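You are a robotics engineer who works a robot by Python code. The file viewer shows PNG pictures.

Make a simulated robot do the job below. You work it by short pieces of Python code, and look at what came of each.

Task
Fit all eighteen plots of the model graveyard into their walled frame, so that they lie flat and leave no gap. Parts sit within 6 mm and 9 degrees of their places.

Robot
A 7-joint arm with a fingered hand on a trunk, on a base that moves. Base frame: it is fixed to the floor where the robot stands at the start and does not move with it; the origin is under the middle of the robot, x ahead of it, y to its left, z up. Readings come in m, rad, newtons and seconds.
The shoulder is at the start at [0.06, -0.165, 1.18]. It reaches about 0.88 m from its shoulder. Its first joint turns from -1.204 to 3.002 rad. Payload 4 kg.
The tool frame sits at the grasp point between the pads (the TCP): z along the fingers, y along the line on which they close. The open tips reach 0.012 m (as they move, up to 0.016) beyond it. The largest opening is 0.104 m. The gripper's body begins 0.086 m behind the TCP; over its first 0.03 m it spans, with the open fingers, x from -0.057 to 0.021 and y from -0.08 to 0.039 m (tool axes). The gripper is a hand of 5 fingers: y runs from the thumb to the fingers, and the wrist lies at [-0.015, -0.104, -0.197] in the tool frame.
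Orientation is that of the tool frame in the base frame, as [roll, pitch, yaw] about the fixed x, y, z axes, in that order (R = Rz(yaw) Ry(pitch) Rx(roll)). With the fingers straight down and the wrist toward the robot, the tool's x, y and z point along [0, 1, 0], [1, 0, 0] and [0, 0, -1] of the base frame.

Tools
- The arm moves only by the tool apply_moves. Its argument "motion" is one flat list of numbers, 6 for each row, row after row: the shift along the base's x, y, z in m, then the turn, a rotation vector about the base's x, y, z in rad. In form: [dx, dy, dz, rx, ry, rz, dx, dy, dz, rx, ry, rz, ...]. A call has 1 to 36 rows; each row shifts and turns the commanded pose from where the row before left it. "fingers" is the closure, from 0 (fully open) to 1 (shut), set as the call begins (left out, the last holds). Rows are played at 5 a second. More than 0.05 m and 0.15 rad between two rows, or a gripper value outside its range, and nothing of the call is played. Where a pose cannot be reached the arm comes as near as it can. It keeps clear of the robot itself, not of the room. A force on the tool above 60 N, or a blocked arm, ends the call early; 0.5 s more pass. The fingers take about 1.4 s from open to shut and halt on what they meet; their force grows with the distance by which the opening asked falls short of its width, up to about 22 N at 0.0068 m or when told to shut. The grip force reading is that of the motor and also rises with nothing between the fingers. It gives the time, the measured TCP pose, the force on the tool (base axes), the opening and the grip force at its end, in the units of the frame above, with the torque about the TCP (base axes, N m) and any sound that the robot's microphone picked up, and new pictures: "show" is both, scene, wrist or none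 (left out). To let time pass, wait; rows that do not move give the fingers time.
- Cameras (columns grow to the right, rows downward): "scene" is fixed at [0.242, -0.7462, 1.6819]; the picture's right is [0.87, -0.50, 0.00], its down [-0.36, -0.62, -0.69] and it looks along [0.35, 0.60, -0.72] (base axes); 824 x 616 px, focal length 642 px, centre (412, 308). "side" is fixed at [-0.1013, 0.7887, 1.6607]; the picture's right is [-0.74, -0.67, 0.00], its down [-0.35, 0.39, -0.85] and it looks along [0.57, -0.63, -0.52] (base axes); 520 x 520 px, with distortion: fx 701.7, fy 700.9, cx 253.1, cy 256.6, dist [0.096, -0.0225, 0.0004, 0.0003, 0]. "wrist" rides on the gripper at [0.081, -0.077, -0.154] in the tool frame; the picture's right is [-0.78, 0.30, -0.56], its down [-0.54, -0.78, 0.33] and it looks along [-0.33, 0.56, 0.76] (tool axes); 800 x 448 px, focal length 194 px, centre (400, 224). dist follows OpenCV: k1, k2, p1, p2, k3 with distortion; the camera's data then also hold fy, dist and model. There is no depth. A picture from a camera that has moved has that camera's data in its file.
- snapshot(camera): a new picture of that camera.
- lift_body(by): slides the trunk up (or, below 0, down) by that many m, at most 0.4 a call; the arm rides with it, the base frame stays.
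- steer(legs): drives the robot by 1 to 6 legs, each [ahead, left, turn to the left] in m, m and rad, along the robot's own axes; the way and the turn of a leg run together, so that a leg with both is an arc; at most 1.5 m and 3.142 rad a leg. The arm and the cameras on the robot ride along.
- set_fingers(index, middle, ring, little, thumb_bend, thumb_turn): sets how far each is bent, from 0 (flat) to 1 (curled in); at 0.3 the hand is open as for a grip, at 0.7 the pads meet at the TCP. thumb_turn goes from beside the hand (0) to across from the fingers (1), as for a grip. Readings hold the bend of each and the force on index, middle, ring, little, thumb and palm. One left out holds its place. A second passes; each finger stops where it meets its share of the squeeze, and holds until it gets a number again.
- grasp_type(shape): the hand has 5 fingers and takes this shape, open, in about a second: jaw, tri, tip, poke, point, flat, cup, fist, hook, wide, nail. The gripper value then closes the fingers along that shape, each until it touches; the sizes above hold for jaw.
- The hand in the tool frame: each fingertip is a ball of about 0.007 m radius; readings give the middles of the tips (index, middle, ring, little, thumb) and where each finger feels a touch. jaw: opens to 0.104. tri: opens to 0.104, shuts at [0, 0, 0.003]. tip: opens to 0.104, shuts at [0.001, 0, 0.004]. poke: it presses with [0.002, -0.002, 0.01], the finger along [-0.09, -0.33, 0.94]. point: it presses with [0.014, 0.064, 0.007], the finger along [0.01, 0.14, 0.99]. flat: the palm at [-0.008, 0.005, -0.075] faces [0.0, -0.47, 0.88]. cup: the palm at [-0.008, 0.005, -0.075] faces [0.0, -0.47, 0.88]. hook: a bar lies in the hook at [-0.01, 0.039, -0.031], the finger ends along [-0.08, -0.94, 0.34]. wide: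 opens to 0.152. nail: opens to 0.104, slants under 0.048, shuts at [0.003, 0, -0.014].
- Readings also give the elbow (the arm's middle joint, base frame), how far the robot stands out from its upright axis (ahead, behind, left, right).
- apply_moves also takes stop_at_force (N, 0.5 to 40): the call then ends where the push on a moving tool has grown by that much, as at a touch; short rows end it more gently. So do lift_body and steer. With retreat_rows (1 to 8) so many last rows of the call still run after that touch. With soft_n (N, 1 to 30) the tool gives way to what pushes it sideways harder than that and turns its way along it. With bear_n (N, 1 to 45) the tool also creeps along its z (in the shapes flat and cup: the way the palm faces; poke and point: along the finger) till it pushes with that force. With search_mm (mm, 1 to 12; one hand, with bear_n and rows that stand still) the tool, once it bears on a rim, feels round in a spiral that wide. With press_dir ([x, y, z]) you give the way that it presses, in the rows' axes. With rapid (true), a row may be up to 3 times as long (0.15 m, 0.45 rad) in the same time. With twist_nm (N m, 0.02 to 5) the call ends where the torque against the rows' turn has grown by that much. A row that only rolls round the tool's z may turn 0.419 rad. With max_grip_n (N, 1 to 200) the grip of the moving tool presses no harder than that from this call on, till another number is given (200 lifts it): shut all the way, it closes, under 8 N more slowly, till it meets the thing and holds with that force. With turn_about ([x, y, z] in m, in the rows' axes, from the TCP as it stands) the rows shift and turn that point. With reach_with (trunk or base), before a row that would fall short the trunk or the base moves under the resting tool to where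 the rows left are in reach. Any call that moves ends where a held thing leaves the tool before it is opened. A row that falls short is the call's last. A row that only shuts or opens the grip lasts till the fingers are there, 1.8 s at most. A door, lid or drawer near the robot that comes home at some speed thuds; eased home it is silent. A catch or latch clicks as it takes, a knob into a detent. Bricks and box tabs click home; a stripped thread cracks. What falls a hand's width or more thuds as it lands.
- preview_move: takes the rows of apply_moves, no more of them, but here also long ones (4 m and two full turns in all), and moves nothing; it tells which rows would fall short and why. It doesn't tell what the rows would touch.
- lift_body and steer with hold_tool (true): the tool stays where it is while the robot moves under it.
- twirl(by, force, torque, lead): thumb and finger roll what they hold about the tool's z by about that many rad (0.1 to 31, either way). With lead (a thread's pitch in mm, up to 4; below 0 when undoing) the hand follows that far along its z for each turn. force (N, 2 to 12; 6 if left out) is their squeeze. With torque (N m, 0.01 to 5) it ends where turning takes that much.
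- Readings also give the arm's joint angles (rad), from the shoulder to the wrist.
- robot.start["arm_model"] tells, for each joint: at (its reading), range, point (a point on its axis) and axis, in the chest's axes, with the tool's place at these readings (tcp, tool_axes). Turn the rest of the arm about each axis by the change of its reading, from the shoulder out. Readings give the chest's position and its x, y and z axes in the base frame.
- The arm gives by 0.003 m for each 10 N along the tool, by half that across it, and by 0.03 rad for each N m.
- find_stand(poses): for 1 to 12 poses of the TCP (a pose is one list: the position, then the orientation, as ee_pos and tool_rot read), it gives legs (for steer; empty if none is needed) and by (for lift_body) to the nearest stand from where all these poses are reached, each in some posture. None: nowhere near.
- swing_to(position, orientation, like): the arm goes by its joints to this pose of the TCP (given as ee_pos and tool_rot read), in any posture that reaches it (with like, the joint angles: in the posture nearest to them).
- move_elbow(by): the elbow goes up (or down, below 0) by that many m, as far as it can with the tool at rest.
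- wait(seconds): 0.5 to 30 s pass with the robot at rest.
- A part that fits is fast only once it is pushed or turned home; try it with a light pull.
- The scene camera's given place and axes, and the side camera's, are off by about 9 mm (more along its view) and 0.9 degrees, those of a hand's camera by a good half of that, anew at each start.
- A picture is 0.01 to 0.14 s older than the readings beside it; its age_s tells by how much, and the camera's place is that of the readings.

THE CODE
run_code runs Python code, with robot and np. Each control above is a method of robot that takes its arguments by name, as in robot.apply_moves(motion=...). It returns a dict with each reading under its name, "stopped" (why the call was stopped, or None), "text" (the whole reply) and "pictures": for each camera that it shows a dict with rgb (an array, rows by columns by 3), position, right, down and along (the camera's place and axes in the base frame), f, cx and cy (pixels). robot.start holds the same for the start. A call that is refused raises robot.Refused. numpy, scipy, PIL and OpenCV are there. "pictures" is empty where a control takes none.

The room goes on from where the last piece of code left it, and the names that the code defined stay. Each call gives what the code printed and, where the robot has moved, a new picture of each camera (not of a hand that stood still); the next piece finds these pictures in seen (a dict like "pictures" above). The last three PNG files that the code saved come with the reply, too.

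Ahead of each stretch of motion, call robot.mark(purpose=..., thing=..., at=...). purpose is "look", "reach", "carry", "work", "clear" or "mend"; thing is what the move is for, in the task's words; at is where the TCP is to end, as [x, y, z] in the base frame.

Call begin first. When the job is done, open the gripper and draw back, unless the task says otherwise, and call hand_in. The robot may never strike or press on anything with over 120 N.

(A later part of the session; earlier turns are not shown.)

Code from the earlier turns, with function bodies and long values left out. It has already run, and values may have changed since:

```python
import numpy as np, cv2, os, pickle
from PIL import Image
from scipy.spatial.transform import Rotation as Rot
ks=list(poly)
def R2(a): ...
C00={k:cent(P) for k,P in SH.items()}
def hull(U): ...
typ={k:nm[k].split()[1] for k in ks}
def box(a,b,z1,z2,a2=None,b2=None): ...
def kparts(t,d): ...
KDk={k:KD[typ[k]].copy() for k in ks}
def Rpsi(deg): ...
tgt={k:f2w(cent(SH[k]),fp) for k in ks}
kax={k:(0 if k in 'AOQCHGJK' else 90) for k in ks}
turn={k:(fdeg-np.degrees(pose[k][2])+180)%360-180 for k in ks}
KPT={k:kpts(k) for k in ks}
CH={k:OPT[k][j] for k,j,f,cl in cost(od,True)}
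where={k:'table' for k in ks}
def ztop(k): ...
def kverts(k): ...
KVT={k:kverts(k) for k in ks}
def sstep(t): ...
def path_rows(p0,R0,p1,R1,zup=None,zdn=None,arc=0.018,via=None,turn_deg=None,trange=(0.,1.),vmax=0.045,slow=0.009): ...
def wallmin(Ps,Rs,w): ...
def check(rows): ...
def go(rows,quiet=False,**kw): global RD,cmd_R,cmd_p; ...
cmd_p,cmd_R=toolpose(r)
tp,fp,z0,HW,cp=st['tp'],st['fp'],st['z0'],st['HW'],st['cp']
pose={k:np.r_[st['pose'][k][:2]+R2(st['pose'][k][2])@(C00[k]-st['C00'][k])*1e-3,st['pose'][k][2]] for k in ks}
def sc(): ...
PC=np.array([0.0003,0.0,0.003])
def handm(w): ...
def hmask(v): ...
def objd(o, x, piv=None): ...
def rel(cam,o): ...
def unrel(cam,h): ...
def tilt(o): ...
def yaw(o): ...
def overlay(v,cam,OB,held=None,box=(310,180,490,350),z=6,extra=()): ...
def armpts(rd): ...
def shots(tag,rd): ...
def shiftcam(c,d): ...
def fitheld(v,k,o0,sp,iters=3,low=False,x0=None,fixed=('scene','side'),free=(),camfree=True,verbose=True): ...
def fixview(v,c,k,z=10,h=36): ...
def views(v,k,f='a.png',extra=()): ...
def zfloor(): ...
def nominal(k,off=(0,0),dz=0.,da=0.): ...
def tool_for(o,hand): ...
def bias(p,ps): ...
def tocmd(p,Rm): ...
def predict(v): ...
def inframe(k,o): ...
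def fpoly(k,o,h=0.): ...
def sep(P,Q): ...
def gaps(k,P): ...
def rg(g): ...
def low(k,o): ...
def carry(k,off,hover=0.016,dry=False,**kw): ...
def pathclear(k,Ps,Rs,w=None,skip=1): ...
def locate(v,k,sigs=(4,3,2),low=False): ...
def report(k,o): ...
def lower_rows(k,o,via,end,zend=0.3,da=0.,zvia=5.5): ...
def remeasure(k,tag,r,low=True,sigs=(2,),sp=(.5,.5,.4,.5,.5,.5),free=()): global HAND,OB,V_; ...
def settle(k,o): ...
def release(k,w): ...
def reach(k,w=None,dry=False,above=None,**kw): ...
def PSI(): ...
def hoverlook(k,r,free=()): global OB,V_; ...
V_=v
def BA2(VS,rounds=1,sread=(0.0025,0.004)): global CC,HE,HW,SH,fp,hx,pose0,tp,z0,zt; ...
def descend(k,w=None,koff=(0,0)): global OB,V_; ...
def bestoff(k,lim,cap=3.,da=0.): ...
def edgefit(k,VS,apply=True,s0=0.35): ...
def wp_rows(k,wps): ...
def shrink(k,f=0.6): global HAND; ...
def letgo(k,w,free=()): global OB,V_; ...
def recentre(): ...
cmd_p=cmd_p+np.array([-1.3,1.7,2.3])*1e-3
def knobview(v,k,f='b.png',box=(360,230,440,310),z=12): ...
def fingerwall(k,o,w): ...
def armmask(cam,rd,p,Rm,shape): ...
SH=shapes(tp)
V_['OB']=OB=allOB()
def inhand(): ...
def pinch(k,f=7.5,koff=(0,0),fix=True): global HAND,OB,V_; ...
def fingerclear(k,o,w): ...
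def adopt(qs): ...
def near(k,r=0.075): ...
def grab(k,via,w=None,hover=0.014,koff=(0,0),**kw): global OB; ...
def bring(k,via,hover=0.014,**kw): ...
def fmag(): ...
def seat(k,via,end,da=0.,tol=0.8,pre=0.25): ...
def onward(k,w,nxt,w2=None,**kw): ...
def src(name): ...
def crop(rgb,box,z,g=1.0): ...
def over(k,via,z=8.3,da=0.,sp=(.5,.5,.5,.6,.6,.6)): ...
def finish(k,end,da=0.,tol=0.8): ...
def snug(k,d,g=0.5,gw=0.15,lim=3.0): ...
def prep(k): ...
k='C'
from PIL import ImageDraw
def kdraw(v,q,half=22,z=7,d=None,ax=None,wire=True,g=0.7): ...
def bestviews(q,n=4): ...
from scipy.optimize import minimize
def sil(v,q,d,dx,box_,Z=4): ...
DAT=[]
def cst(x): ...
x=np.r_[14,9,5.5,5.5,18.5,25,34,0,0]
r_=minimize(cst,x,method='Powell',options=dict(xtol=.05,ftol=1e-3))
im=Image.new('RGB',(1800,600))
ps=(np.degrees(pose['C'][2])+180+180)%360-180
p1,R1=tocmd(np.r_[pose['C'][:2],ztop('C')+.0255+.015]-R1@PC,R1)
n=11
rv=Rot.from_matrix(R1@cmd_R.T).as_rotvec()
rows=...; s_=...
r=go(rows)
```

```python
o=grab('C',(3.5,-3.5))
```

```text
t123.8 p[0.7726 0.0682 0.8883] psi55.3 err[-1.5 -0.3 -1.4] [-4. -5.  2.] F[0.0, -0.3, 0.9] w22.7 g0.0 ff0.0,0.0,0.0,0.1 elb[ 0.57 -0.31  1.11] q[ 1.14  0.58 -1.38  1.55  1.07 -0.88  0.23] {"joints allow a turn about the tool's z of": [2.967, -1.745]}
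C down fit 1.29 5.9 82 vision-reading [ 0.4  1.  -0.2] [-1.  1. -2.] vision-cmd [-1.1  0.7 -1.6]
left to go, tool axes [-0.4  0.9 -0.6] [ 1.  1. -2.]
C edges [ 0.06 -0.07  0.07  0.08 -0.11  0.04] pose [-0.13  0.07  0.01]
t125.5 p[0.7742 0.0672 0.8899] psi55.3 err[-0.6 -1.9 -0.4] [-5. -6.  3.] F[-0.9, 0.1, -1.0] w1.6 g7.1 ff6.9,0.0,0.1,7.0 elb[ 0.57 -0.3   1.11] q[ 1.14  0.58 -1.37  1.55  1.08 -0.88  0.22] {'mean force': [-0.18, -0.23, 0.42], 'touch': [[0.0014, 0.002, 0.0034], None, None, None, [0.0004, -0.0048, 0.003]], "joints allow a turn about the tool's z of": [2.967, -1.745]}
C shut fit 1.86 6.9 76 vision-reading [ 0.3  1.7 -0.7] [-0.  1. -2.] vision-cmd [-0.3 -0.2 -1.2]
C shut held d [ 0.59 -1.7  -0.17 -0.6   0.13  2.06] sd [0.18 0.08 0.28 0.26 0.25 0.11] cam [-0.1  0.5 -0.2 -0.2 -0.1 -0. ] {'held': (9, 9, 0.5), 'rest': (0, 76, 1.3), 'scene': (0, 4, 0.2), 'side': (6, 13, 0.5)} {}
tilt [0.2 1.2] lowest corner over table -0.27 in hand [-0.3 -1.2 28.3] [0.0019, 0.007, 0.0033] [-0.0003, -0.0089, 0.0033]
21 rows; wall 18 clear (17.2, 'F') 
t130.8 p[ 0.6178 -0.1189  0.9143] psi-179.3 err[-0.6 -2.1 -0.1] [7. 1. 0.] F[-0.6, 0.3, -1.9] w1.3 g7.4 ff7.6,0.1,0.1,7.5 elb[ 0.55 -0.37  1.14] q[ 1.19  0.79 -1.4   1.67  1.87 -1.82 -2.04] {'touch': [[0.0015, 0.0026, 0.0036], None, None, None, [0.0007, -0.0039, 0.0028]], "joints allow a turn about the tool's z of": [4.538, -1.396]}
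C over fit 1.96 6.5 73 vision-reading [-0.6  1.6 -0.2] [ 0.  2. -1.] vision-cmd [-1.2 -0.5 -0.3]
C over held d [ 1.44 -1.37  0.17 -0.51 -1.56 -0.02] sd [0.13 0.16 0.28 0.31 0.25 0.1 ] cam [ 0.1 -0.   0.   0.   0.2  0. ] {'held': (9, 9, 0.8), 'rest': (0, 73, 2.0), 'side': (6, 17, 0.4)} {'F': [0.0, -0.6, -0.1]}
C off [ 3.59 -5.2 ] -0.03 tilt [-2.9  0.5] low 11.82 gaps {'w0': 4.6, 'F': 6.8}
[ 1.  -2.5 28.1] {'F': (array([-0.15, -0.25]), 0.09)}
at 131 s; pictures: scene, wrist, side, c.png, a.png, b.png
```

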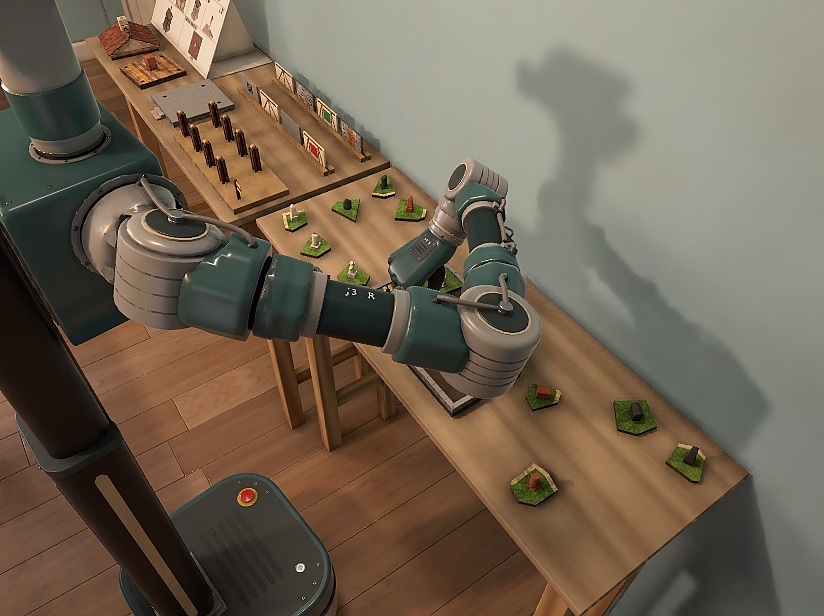

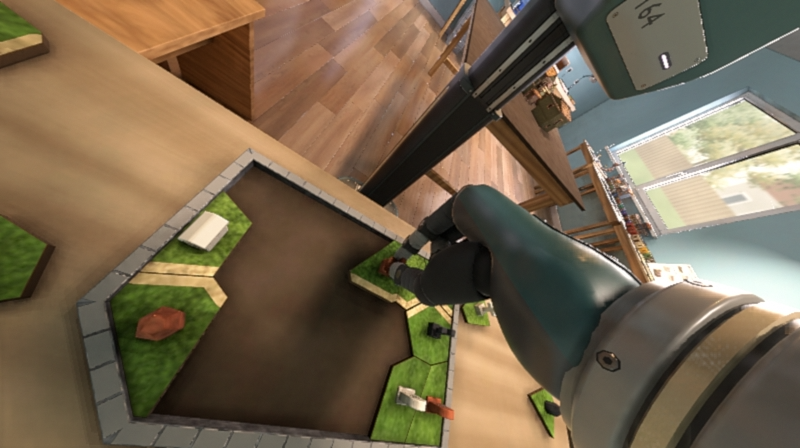

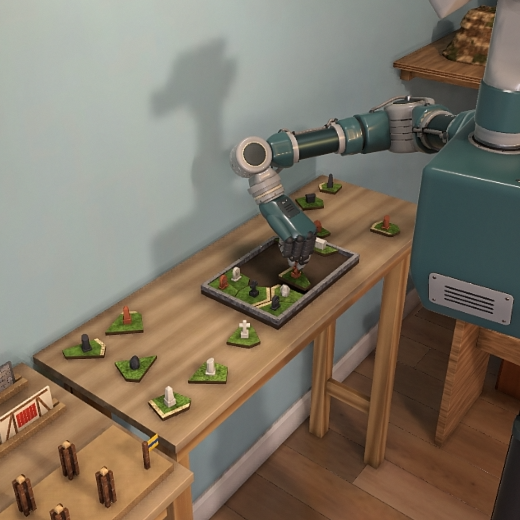

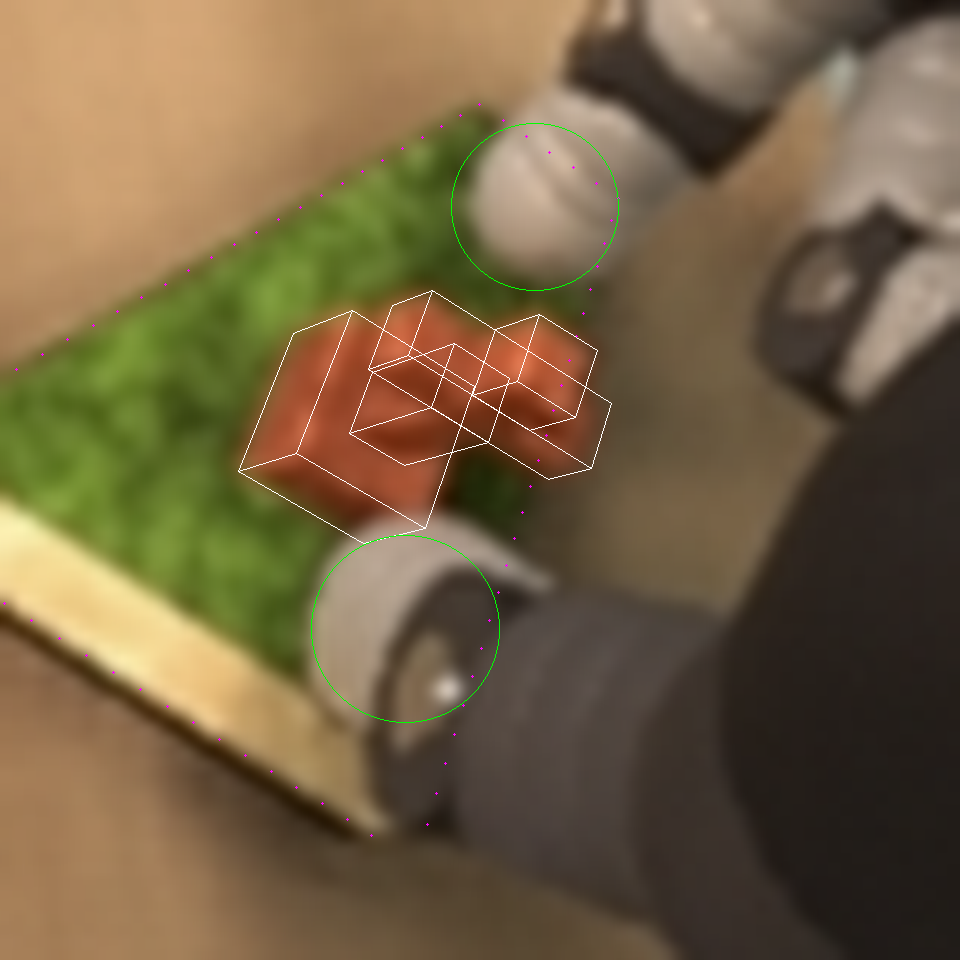

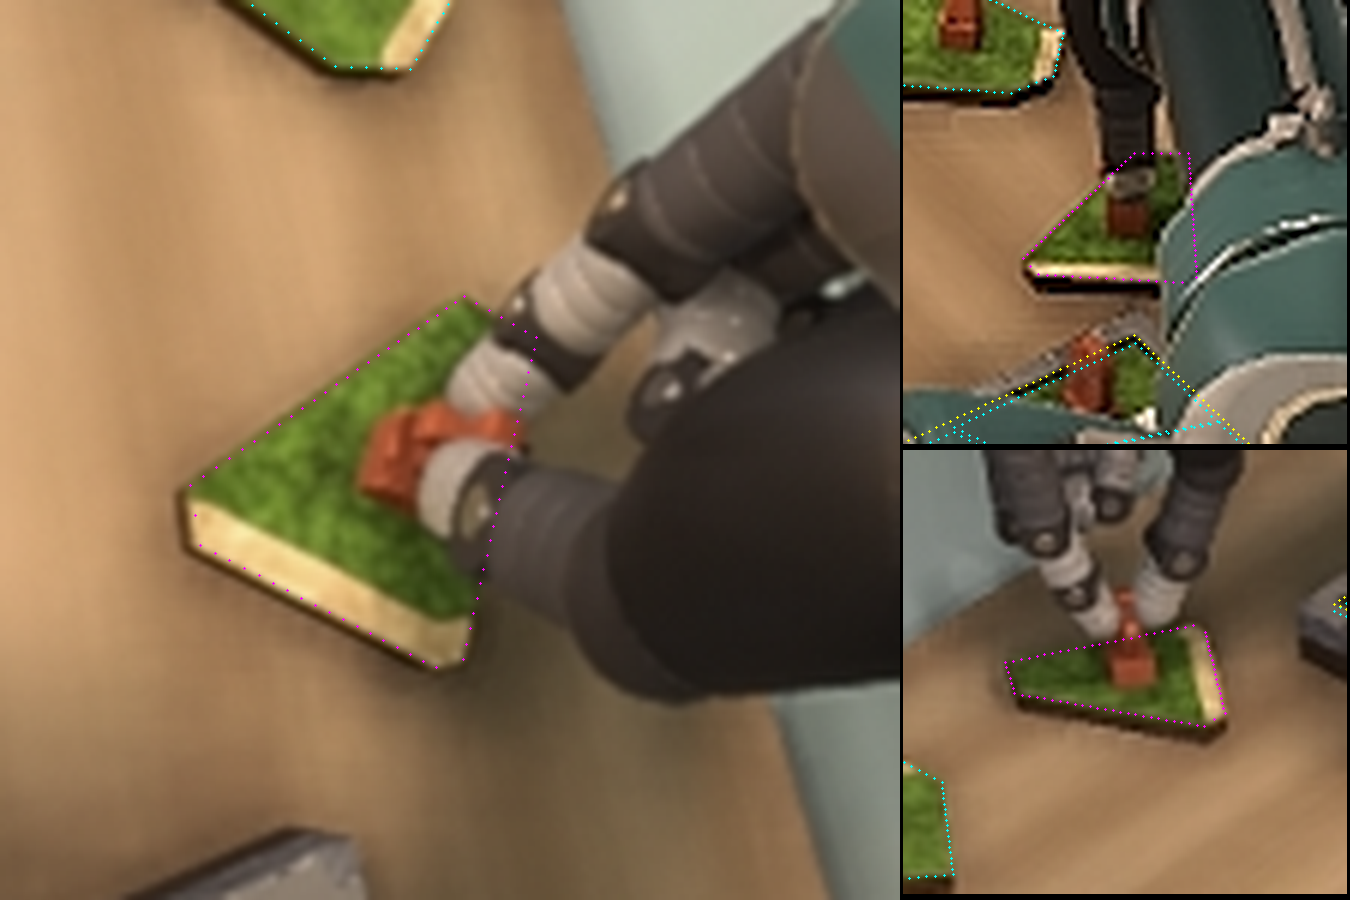

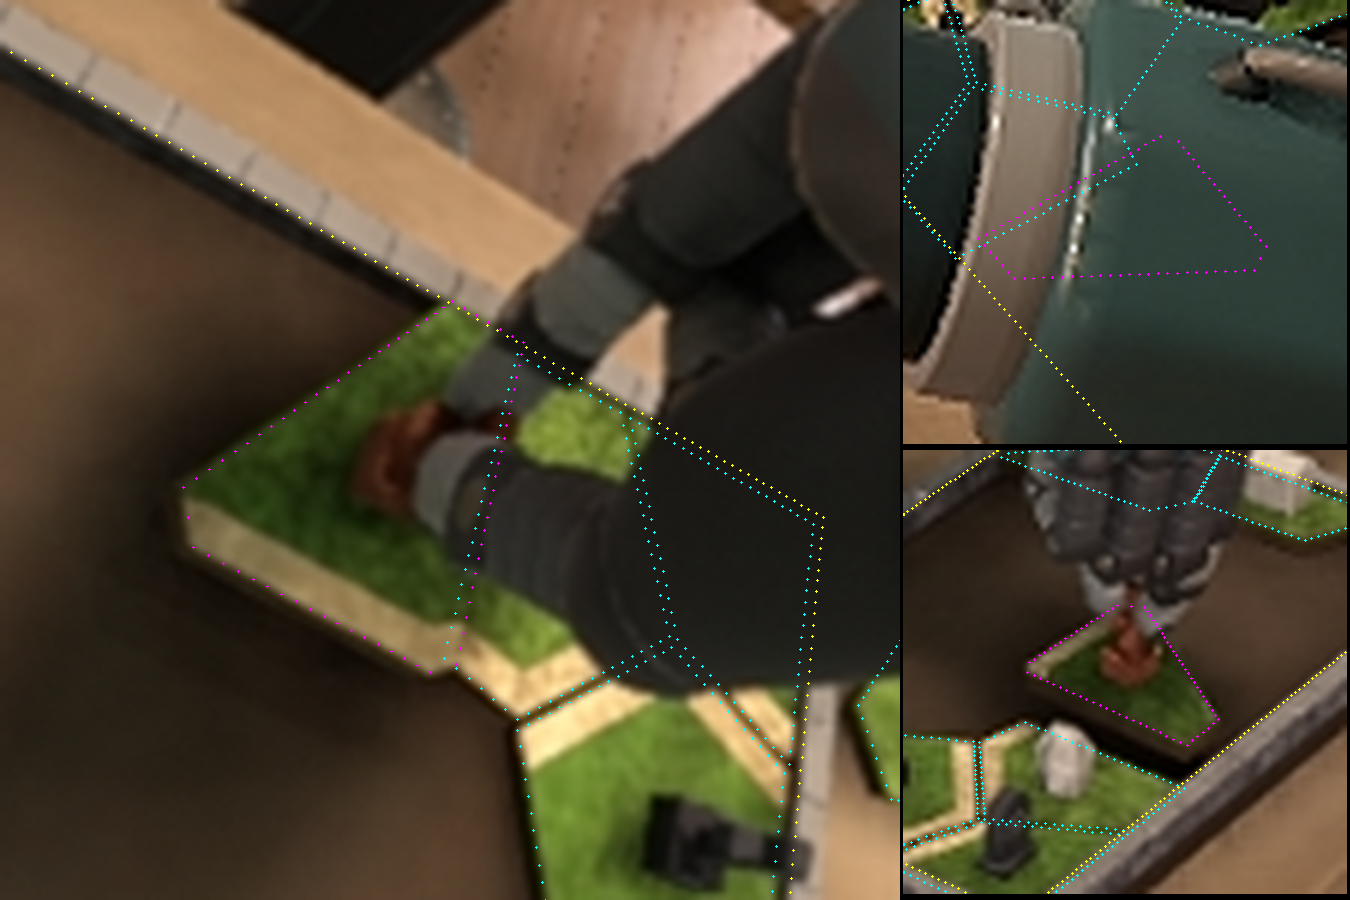

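```python
e,G=snug(k,(-1,1),g=0.4); print(e,G)
fc=fingerclear(k,nominal(k,e),16); fw=fingerwall(k,nominal(k,e),16); print(fc,fw)
if min(fc.values())>2 and fw>0.5: print(seat(k,(3.2,-4.0),e))
```

```text
[-0.5  0.5] {'w0': 0.2, 'F': 0.4}
{'F': 29.2} 24.3
gaps via {'w0': 3.9, 'F': 5.0} end {'w0': 0.2, 'F': 0.4} fingers {'F': 28.4} 26.6
t131.8 p[ 0.6163 -0.115   0.9013] psi-179.3 err[ 0.3 -2.3 -0.6] [ 4.  2. -2.] F[0.2, 0.2, 0.5] w1.3 g7.3 ff7.3,0.0,0.0,7.8 elb[ 0.55 -0.36  1.13] q[ 1.17  0.76 -1.4   1.63  1.88 -1.82 -2.06] {'touch': [[0.0011, 0.0033, 0.0042], None, None, None, [0.0011, -0.0032, 0.0032]], "joints allow a turn about the tool's z of": [4.538, -1.222]}
C low fit 1.89 6.8 66 vision-reading [-1.1  1.1 -0.6] [ 2.  7. -1.] vision-cmd [-0.8 -1.2 -1.2]
C low held d [ 0.09 -0.51  0.14  0.18 -0.2  -0.21] sd [0.13 0.15 0.26 0.25 0.25 0.09] cam [ 0.1 -0.1 -0.1  0.4  0.3 -0.1] {'held': (9, 9, 0.8), 'rest': (0, 67, 1.9), 'side': (6, 15, 0.4)} {'F': [-0.1, 0.0, 0.1]}
C off [ 0.64 -1.89] -0.49 tilt [-0.2 -0.2] low 0.5 gaps {'w0': 1.4, 'F': 2.5}
t132.5 p[ 0.6144 -0.1132  0.9006] psi-178.9 err[-0.4 -2.9 -0.7] [ 4.  1. -3.] F[-0.3, 1.1, 0.3] w1.1 g7.9 ff7.4,0.0,0.1,7.6 elb[ 0.55 -0.36  1.13] q[ 1.17  0.76 -1.4   1.63  1.88 -1.82 -2.06] {'touch': [[0.0009, 0.0025, 0.0042], None, None, None, [0.0013, -0.0027, 0.003]], "joints allow a turn about the tool's z of": [4.538, -1.222]}
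C set fit 1.99 7.1 65 vision-reading [-0.2  0.5 -0.1] [ 9. 16. -1.] vision-cmd [-0.6 -2.4 -0.8]
C set held d [ 0.4   0.26 -0.    0.18 -0.19 -0.17] sd [0.13 0.13 0.23 0.24 0.23 0.09] cam [ 0.4 -0.   0.2  0.   0.8  0. ] {'held': (9, 9, 0.7), 'rest': (0, 65, 2.0), 'scene': (0, 1, 0.0), 'side': (6, 15, 0.4)} {'F': [0.2, -0.2, -0.1]}
C off [-0.17 -0.1 ] -0.42 tilt [-0.  -0.7] low 0.09 gaps {'w0': 0.5, 'F': 0.6}
True
at 133 s; pictures: scene, wrist, side, a.png
```

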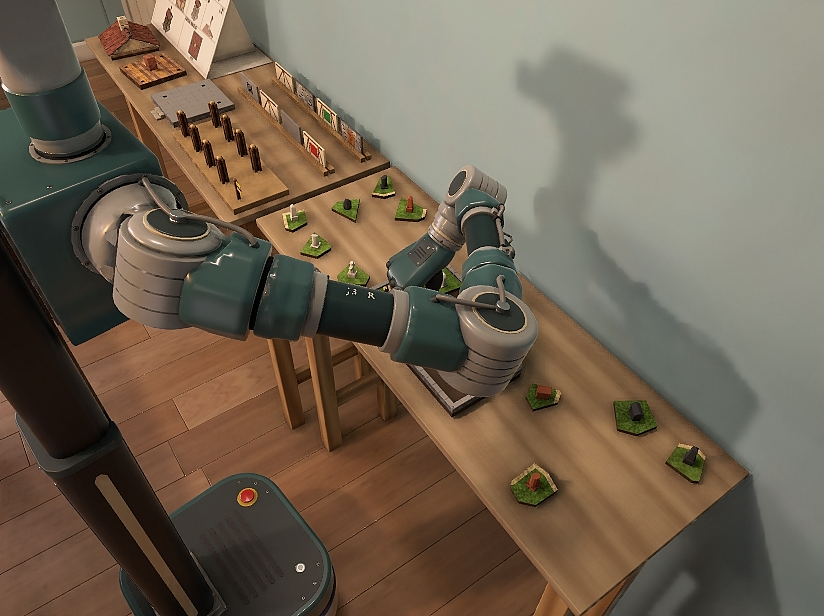

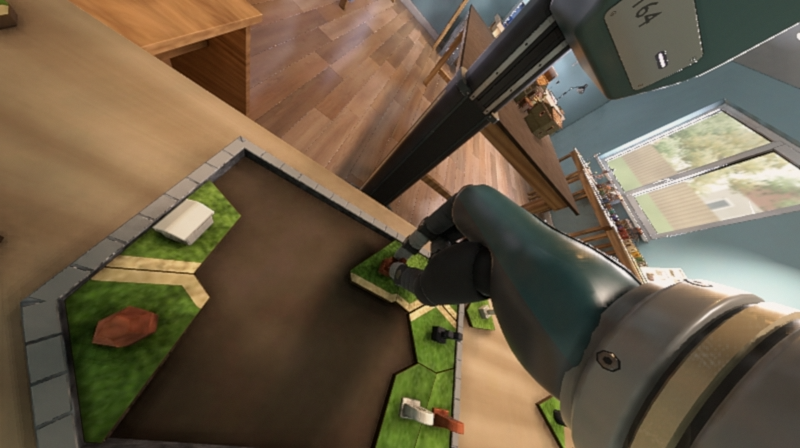

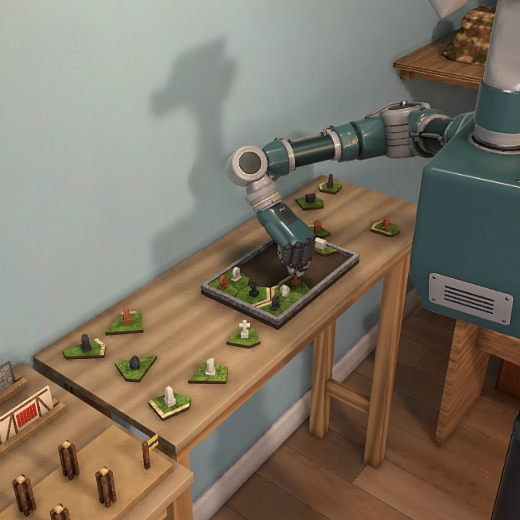

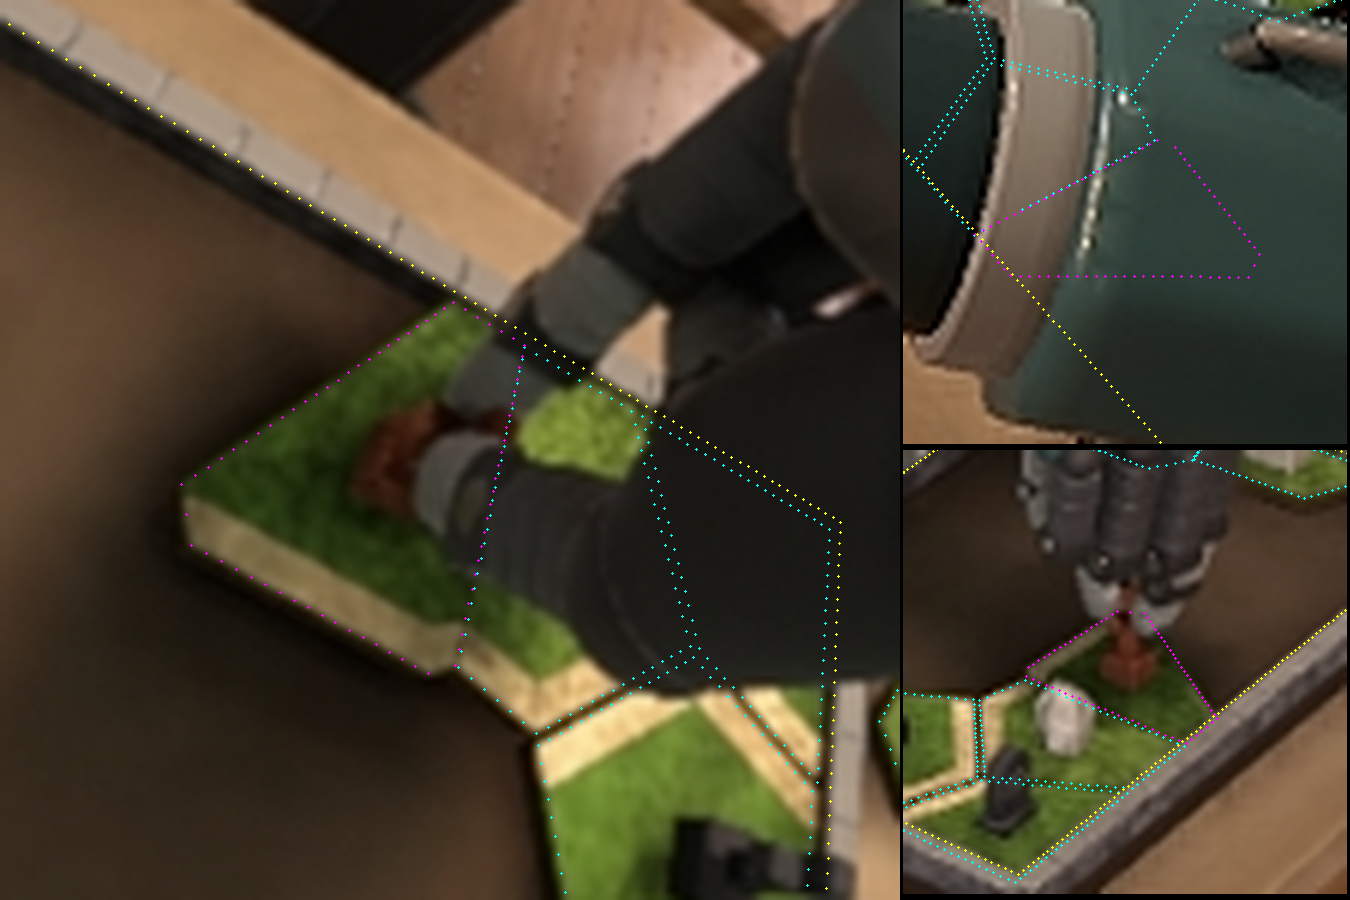

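```python
for q in ks:
    if where[q]=='table': print(q,CH[q]['pf'],round(CH[q]['pick']),CH[q]['h'],{a:round(float(b),1) for a,b in CH[q]['cl'].items()},round(CH[q]['wc']),pose[q][:2].round(3))
im=Image.new('RGB',(1200,800),'white'); D=ImageDraw.Draw(im)
T2=lambda P:[(50-y*4,750-x*4) for x,y in P]
for q in ks:
    D.polygon(T2(SH[q]),fill=(120,190,90) if where[q]!='table' else (240,240,220),outline='black'); c=T2([C00[q]])[0]; D.ellipse([c[0]-25,c[1]-25,c[0]+25,c[1]+25],outline='gray'); D.text(c,q,fill='red')
im.save('a.png')
```

```text
A -45 26 18 {'B': 22.6, 'E': 17.4, 'H': 33.2, 'J': 44.2, 'Q': 27.7} 14 [0.768 0.275]
B -90 49 22 {'A': 12.0, 'E': 47.5, 'G': 27.6, 'H': 42.6, 'N': 43.3, 'Q': 32.7} 7 [0.775 0.179]
G -90 -28 11 {'B': 15.3, 'D': 50.6, 'K': 30.4, 'M': 14.1, 'N': 12.3, 'Q': 38.3} 29 [ 0.823 -0.423]
H 0 29 22 {'A': 22.5, 'B': 56.8, 'E': 30.1, 'I': 61.7, 'J': 25.3, 'O': 31.5, 'P': 18.4, 'Q': 35.9} 6 [ 0.837 -0.519]
I -75 72 9.5 {'C': 9.2, 'F': 47.4, 'H': 45.1, 'N': 60.1, 'P': 4.7, 'Q': 35.9} 108 [0.668 0.249]
K -90 49 11 {'C': 16.8, 'D': 47.6, 'F': 32.3, 'G': 28.7, 'L': 13.5, 'M': 34.3, 'N': 4.0} 96 [ 0.725 -0.324]
N 90 -8 22 {'B': 43.3, 'C': 35.6, 'F': 53.5, 'G': 29.4, 'I': 56.1, 'K': 15.6, 'M': 42.6, 'Q': 15.1} 240 [0.559 0.268]
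O 45 -4 18 {'H': 19.4, 'J': 24.9, 'P': 11.3} 242 [0.563 0.173]
P 0 133 25.5 {'C': 73.9, 'H': 16.3, 'I': 33.2, 'J': 42.2, 'O': 27.5, 'Q': 28.5} 131 [0.587 0.063]
Q 15 30 18 {'A': 19.8, 'B': 23.0, 'C': 51.0, 'E': 49.6, 'G': 52.3, 'H': 23.1, 'I': 32.0, 'J': 55.8, 'N': 27.4, 'P': 22.8} 219 [ 0.619 -0.438]
at 133 s; pictures: a.png
```

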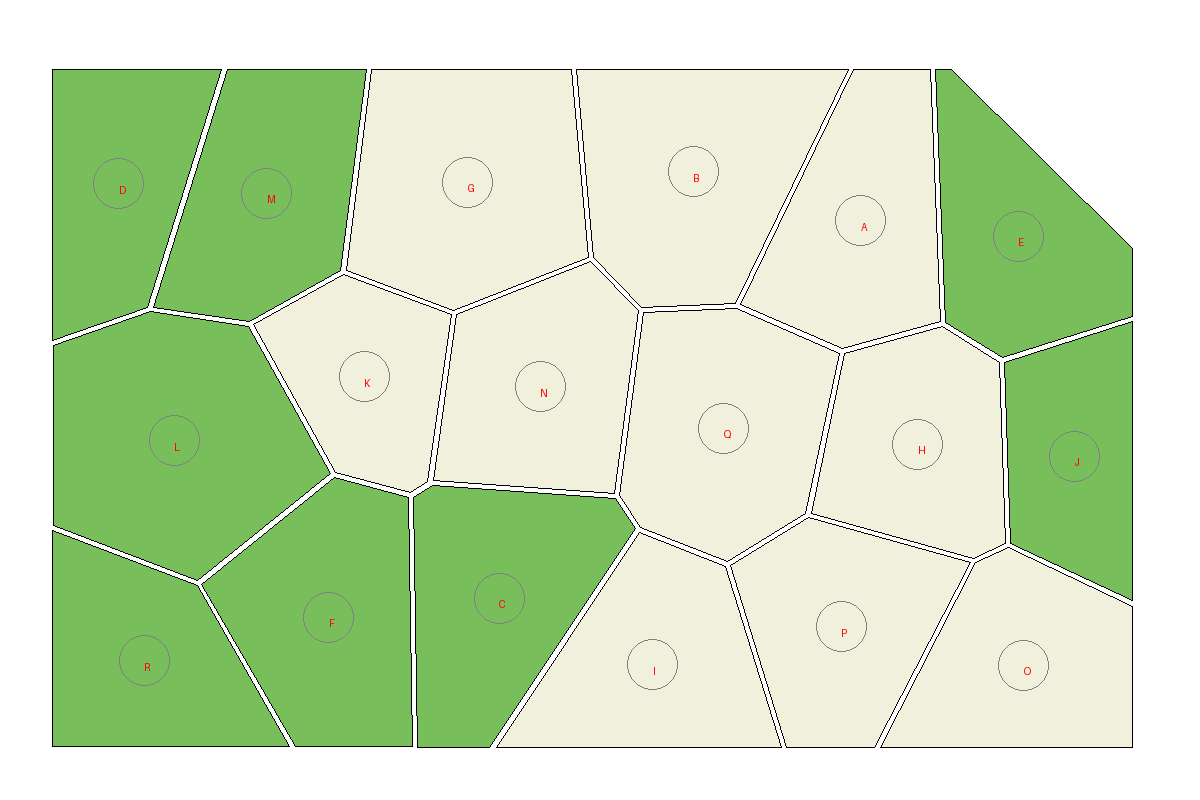

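```python
def planclear(q,pf=None,h=None,w=None,allq=False):
    x=CH[q]; pf=x['pf'] if pf is None else pf; h=h or x['h']; w=w or x['w']+6
    Rm=Rpsi(np.degrees(fp[2])+pf); p=nominal(q)[1]+[0,0,h*1e-3]-Rm@PC; Hm=handm(w)[:-7]; S_=Hm[:,:3]*1e-3@Rm.T+p; out={}
    for u in ks:
        if u!=q and np.linalg.norm(C00[u]-C00[q])<80:
            o=nominal(u); P=KPT[u]*1e-3@o[0].T+o[1]; d=(np.linalg.norm(S_[:,None]-P[None],axis=2)-Hm[:,3:4]*1e-3).min()*1e3
            if d<25: out[u]=round(float(d),1)
    return out
for q in 'KGNIOPBAHQ': print(q,planclear(q))
ok=onward('C',16,'K',w2=25); k='K'; print(ok); prep(k)
```

```text
K {'C': 17.7, 'L': 9.7, 'N': 3.8}
G {'B': 15.0, 'M': 8.8, 'N': 13.4}
N {'K': 13.9, 'Q': 10.2}
I {'C': 11.2, 'P': 2.8}
O {'H': 20.0, 'P': 10.4}
P {'H': 16.6}
B {'A': 9.8, 'G': 24.5}
A {'B': 22.7, 'E': 16.4, 'Q': 22.8}
H {'A': 20.0, 'J': 24.8, 'P': 13.6}
Q {'A': 21.3, 'B': 23.6, 'P': 17.8}
t134.0 p[ 0.6142 -0.113   0.9005] psi-178.9 err[-0.6 -2.7 -0.8] [ 4.  1. -3.] F[-0.2, 0.1, 0.4] w16.5 g0.1 ff0.0,0.0,0.0,0.0 elb[ 0.55 -0.36  1.13] q[ 1.17  0.76 -1.4   1.63  1.88 -1.82 -2.06] {'mean force': [-0.06, 0.08, -0.12], "joints allow a turn about the tool's z of": [4.538, -1.222]}
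C open fit 1.76 6.5 73 vision-reading [0.1 0.6 0.1] [ 8. 19. -0.] vision-cmd [-0.4 -2.1 -0.7]
C open held d [0. 0. 0. 0. 0. 0.] sd [1. 1. 1. 1. 1. 1.] cam [-0.   0.1  0.   0.  -0.2 -0. ] {'rest': (0, 73, 1.7), 'scene': (0, 1, 0.0), 'side': (0, 15, 0.4)} {'C': [0.5, 0.0, 0.3], 'F': [-0.0, -0.4, 0.4]}
C off [ 0.29 -0.02] 0.14 tilt [0. 0.] low 0.0 gaps {'w0': 0.9, 'F': 0.0}
F off [-0.15 -0.81] 0.86 tilt [0. 0.] low 0.0 gaps {'w0': 0.5, 'C': 0.0, 'L': 1.8, 'R': 2.3}
20 rows; wall 74 clear (11.3, 'C') 
t138.5 p[ 0.7252 -0.3264  0.8969] psi49.1 err[ 0.6 -2.  -1.6] [ 0. -1.  2.] F[0.0, 1.2, 0.5] w23.9 g0.0 ff0.0,0.0,0.0,0.0 elb[ 0.38 -0.51  1.21] q[ 0.94  1.48 -1.29  1.69  1.88 -0.67 -0.7 ] {"joints allow a turn about the tool's z of": [0.349, -2.618]}
K hover fit 1.36 6.4 78 vision-reading [-0.1  0.5 -0.1] [ 0. -2. -1.] vision-cmd [ 0.6 -1.6 -1.7]
K hover held d [0. 0. 0. 0. 0. 0.] sd [1. 1. 1. 1. 1. 1.] cam [ 0.1 -0.  -0.  -0.   0.1  0. ] {'rest': (0, 77, 1.4)} {'K': [0.0, 0.0, 0.2]}
to go [ -0.4   1.4 -22.5] [1. 5. 5.]
True
{'pf': -90, 'pick': np.float64(49.06666233424794), 'w': 12.7, 'h': 11, 'pen': np.float64(0.8975576739664756), 'cl': {'C': np.float64(16.825180405813917), 'D': np.float64(47.56863357076236), 'F': np.float64(32.345325527026795), 'G': np.float64(28.719052559427226), 'L': np.float64(13.517947638687232), 'M': np.float64(34.30841580569139), 'N': np.float64(3.9869601969761366)}, 'wc': np.float64(96.47180851533733), 'd': (np.float64(0.4578218485138211), np.float64(0.45360886945200246))}
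3 ((1.75, -1.5), {'C': 1.8, 'F': 3.1, 'L': 2.3, 'M': 1.9})
5 ((2.25, -2.25), {'C': 1.8, 'F': 3.8, 'L': 3.2, 'M': 1.9})
8 ((4.25, -6.75), {'C': 2.3, 'F': 6.9, 'M': 2.3})
[[  69.4  -71.4]
 [  64.4  -90.1]
 [  67.1  -94.5]
 [ 108.9 -100.3]
 [ 118.8  -73.4]
 [ 106.3  -50.9]] [ 93.25005194 -78.59799415]
at 138 s; pictures: scene, wrist, side, b.png, a.png, c.png
```

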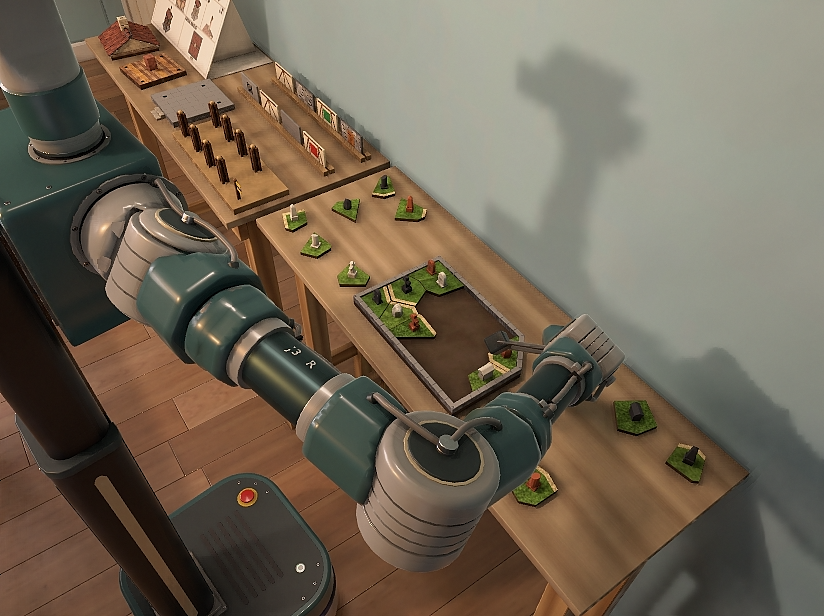

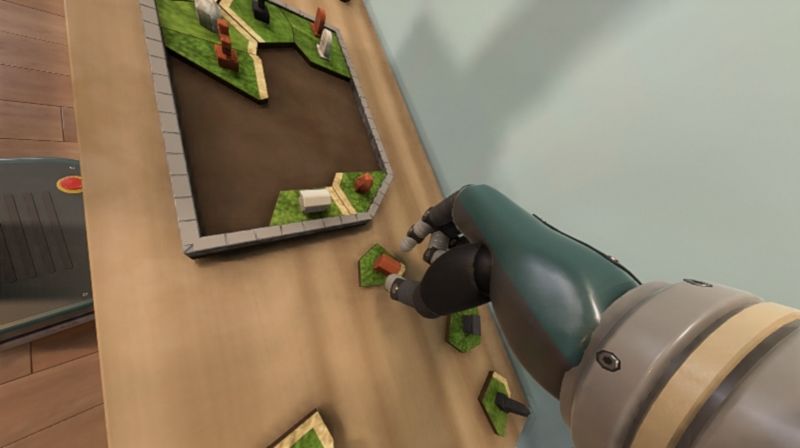

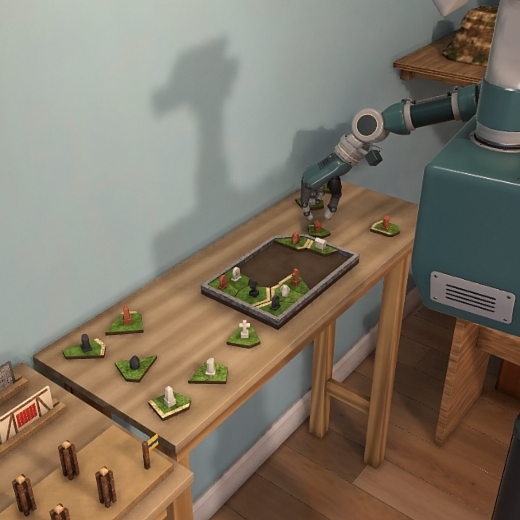

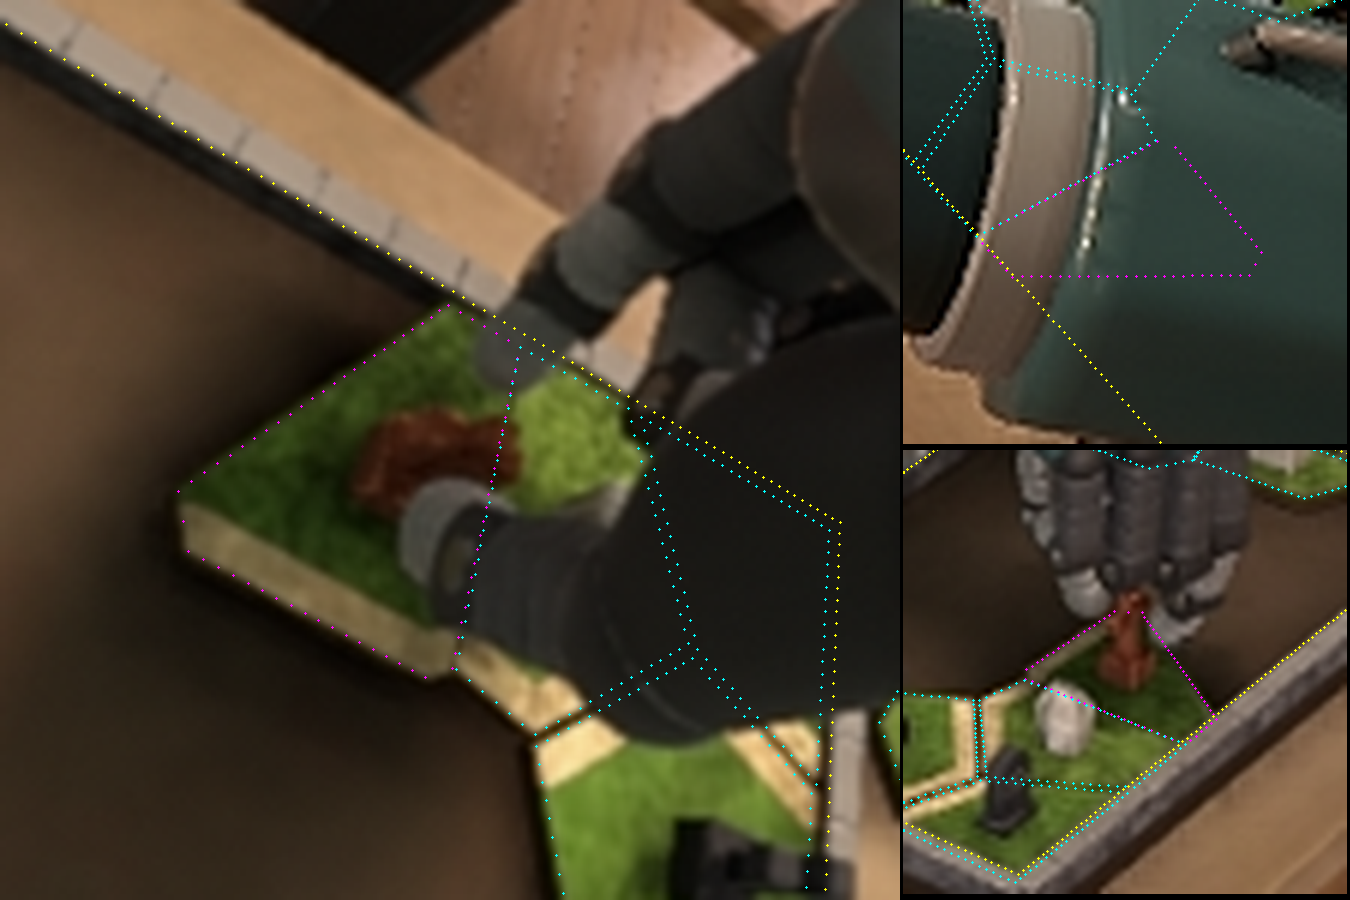

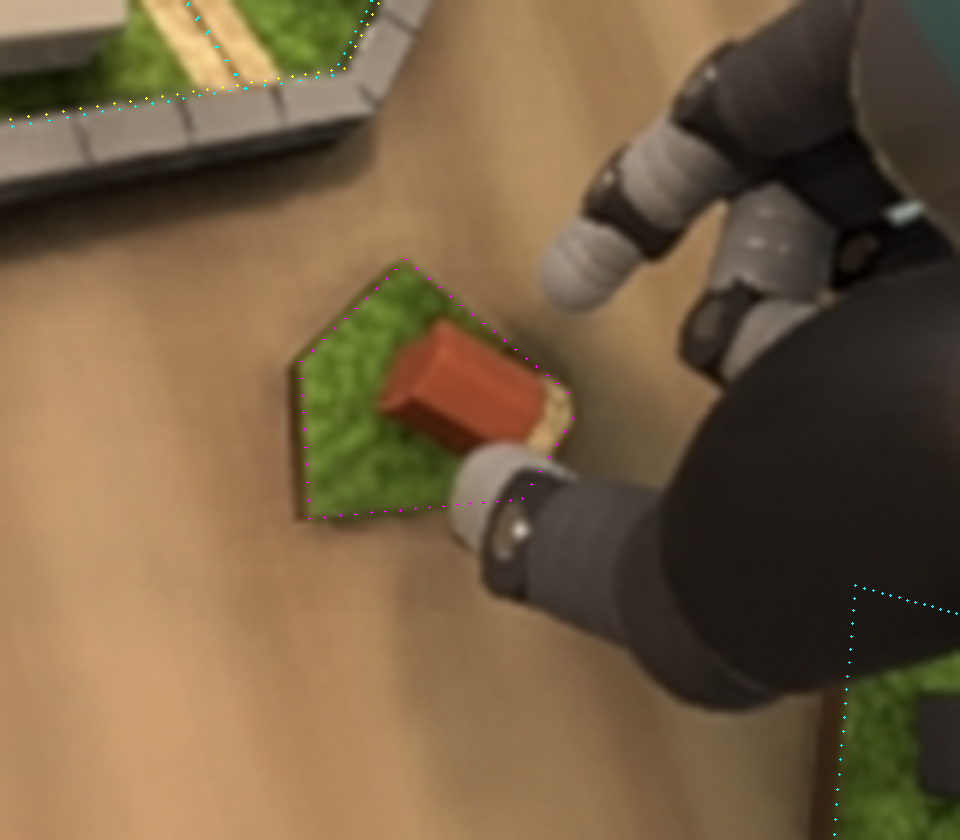

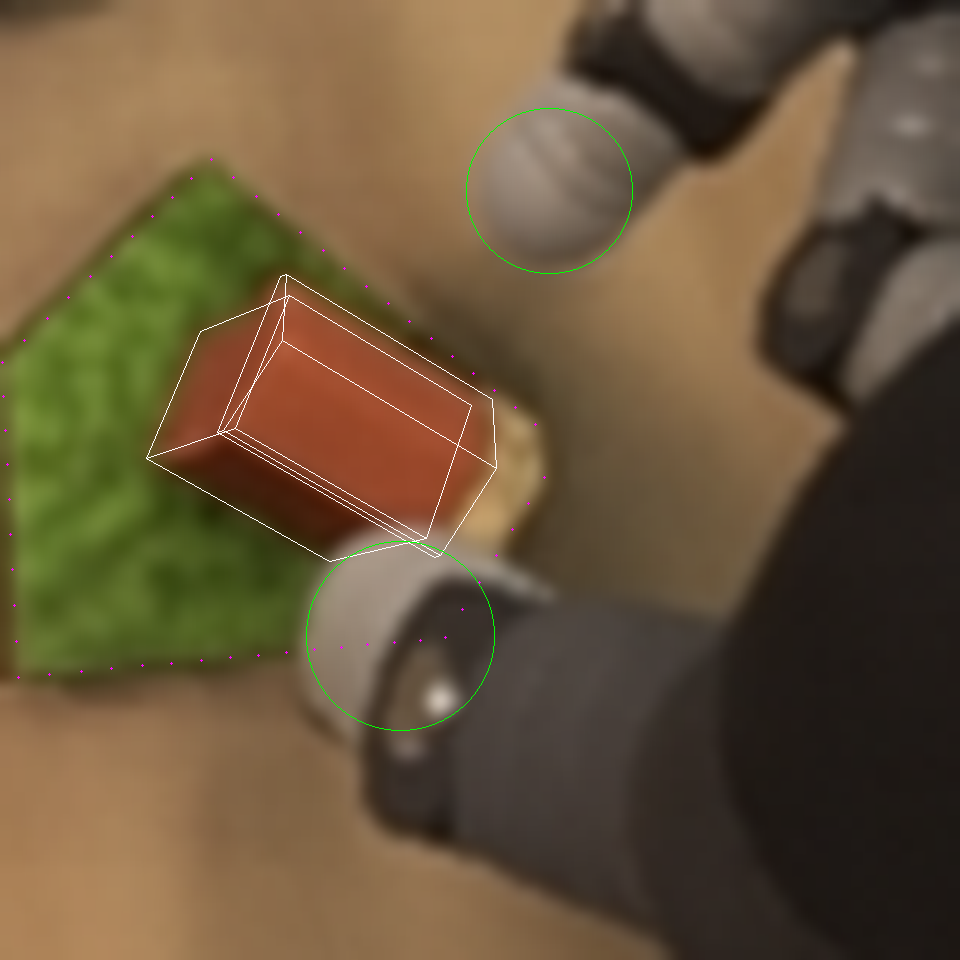

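```python
o=grab('K',(3.8,-6.0),hover=0.013)
```

```text
t139.5 p[ 0.725  -0.324   0.8727] psi49.3 err[ 0.9 -1.  -3.3] [ 2. -7. -1.] F[0.1, 1.0, 0.2] w23.9 g0.0 ff0.0,0.1,0.0,0.2 elb[ 0.39 -0.51  1.2 ] q[ 0.9   1.45 -1.31  1.66  1.9  -0.62 -0.73] {"joints allow a turn about the tool's z of": [0.175, -2.618]}
K down fit 1.21 6.5 70 vision-reading [-0.  -0.7  0.4] [-3. -2. -3.] vision-cmd [ 0.8 -1.7 -2.9]
left to go, tool axes [ 0.2  0.  -1.2] [1. 6. 4.]
K edges [ 0.01 -0.   -0.01 -0.03  0.02 -0.07] pose [0.03 0.24 0.13]
t141.2 p[ 0.7234 -0.3232  0.8762] psi49.8 err[-0.6 -0.6 -0.9] [-2. -2.  0.] F[1.0, -0.4, 0.5] w9.8 g7.6 ff6.3,0.1,0.0,6.4 elb[ 0.39 -0.51  1.2 ] q[ 0.9   1.45 -1.3   1.66  1.9  -0.65 -0.73] {'mean force': [0.01, -0.06, 0.12], 'touch': [[0.0013, 0.0082, 0.0031], None, None, None, [0.0002, -0.007, 0.0029]], "joints allow a turn about the tool's z of": [0.175, -2.618]}
K shut fit 1.23 6.8 67 vision-reading [ 0.4 -0.9 -0.7] [-1.  0. -2.] vision-cmd [-0.2 -1.5 -1.7]
K shut held d [-0.14  0.63  0.15  0.38 -0.12  0.92] sd [0.32 0.13 0.47 0.51 0.46 0.22] cam [ 0.2  0.  -0.2 -0.   0.  -0. ] {'held': (6, 6, 0.5), 'rest': (0, 68, 1.4), 'scene': (0, 3, 0.4), 'side': (1, 7, 0.5)} {}
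tilt [-0.2 -0.7] lowest corner over table 0.48 in hand [-0.1  0.9 14.3] [0.0007, 0.0113, 0.0043] [-0.0005, -0.0129, 0.0019]
23 rows; wall 82 clear (19.7, 'M') 
t146.3 p[ 0.6725 -0.0803  0.8992] psi-87.2 err[ 0.6 -0.9 -0.5] [-2.  5. -2.] F[0.7, 0.4, -0.5] w9.3 g7.6 ff6.9,0.1,0.0,6.9 elb[ 0.6  -0.27  1.21] q[ 1.54  0.49 -1.93  1.76  1.38 -1.84  3.01] {'touch': [[0.0005, 0.0082, 0.0033], None, None, None, [0.0016, -0.0075, 0.0031]], "joints allow a turn about the tool's z of": [0.0, -2.443]}
K over fit 1.34 6.1 49 vision-reading [-1.1 -0.1 -1.3] [-3.  3.  3.] vision-cmd [-0.5 -1.  -1.8]
K over held d [ 0.23  0.52 -0.44  0.16  0.08 -0.36] sd [0.15 0.16 0.21 0.31 0.32 0.16] cam [-0.  -0.   0.1  0.1 -0.2  0. ] {'held': (6, 6, 0.8), 'rest': (0, 48, 1.2), 'scene': (4, 22, 0.7), 'side': (6, 24, 0.6)} {'C': [-0.0, 0.2, 0.2], 'F': [-0.3, 0.7, -0.1], 'L': [-0.3, 0.2, 0.1], 'M': [-0.4, 0.0, -0.1]}
K off [ 3.29 -5.64] -0.63 tilt [ 0.2 -0. ] low 11.01 gaps {'C': 1.1, 'F': 5.5, 'L': 6.9, 'M': 2.5}
[ 0.2  0.4 14.9] {'C': (array([0.27, 0.17]), 0.51), 'F': (array([-0.41, -0.07]), 0.63), 'L': (array([ 0.53, -0.42]), -0.26), 'M': (array([0.66, 1.2 ]), -0.54)}
at 146 s; pictures: scene, wrist, side, c.png, a.png, b.png
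```

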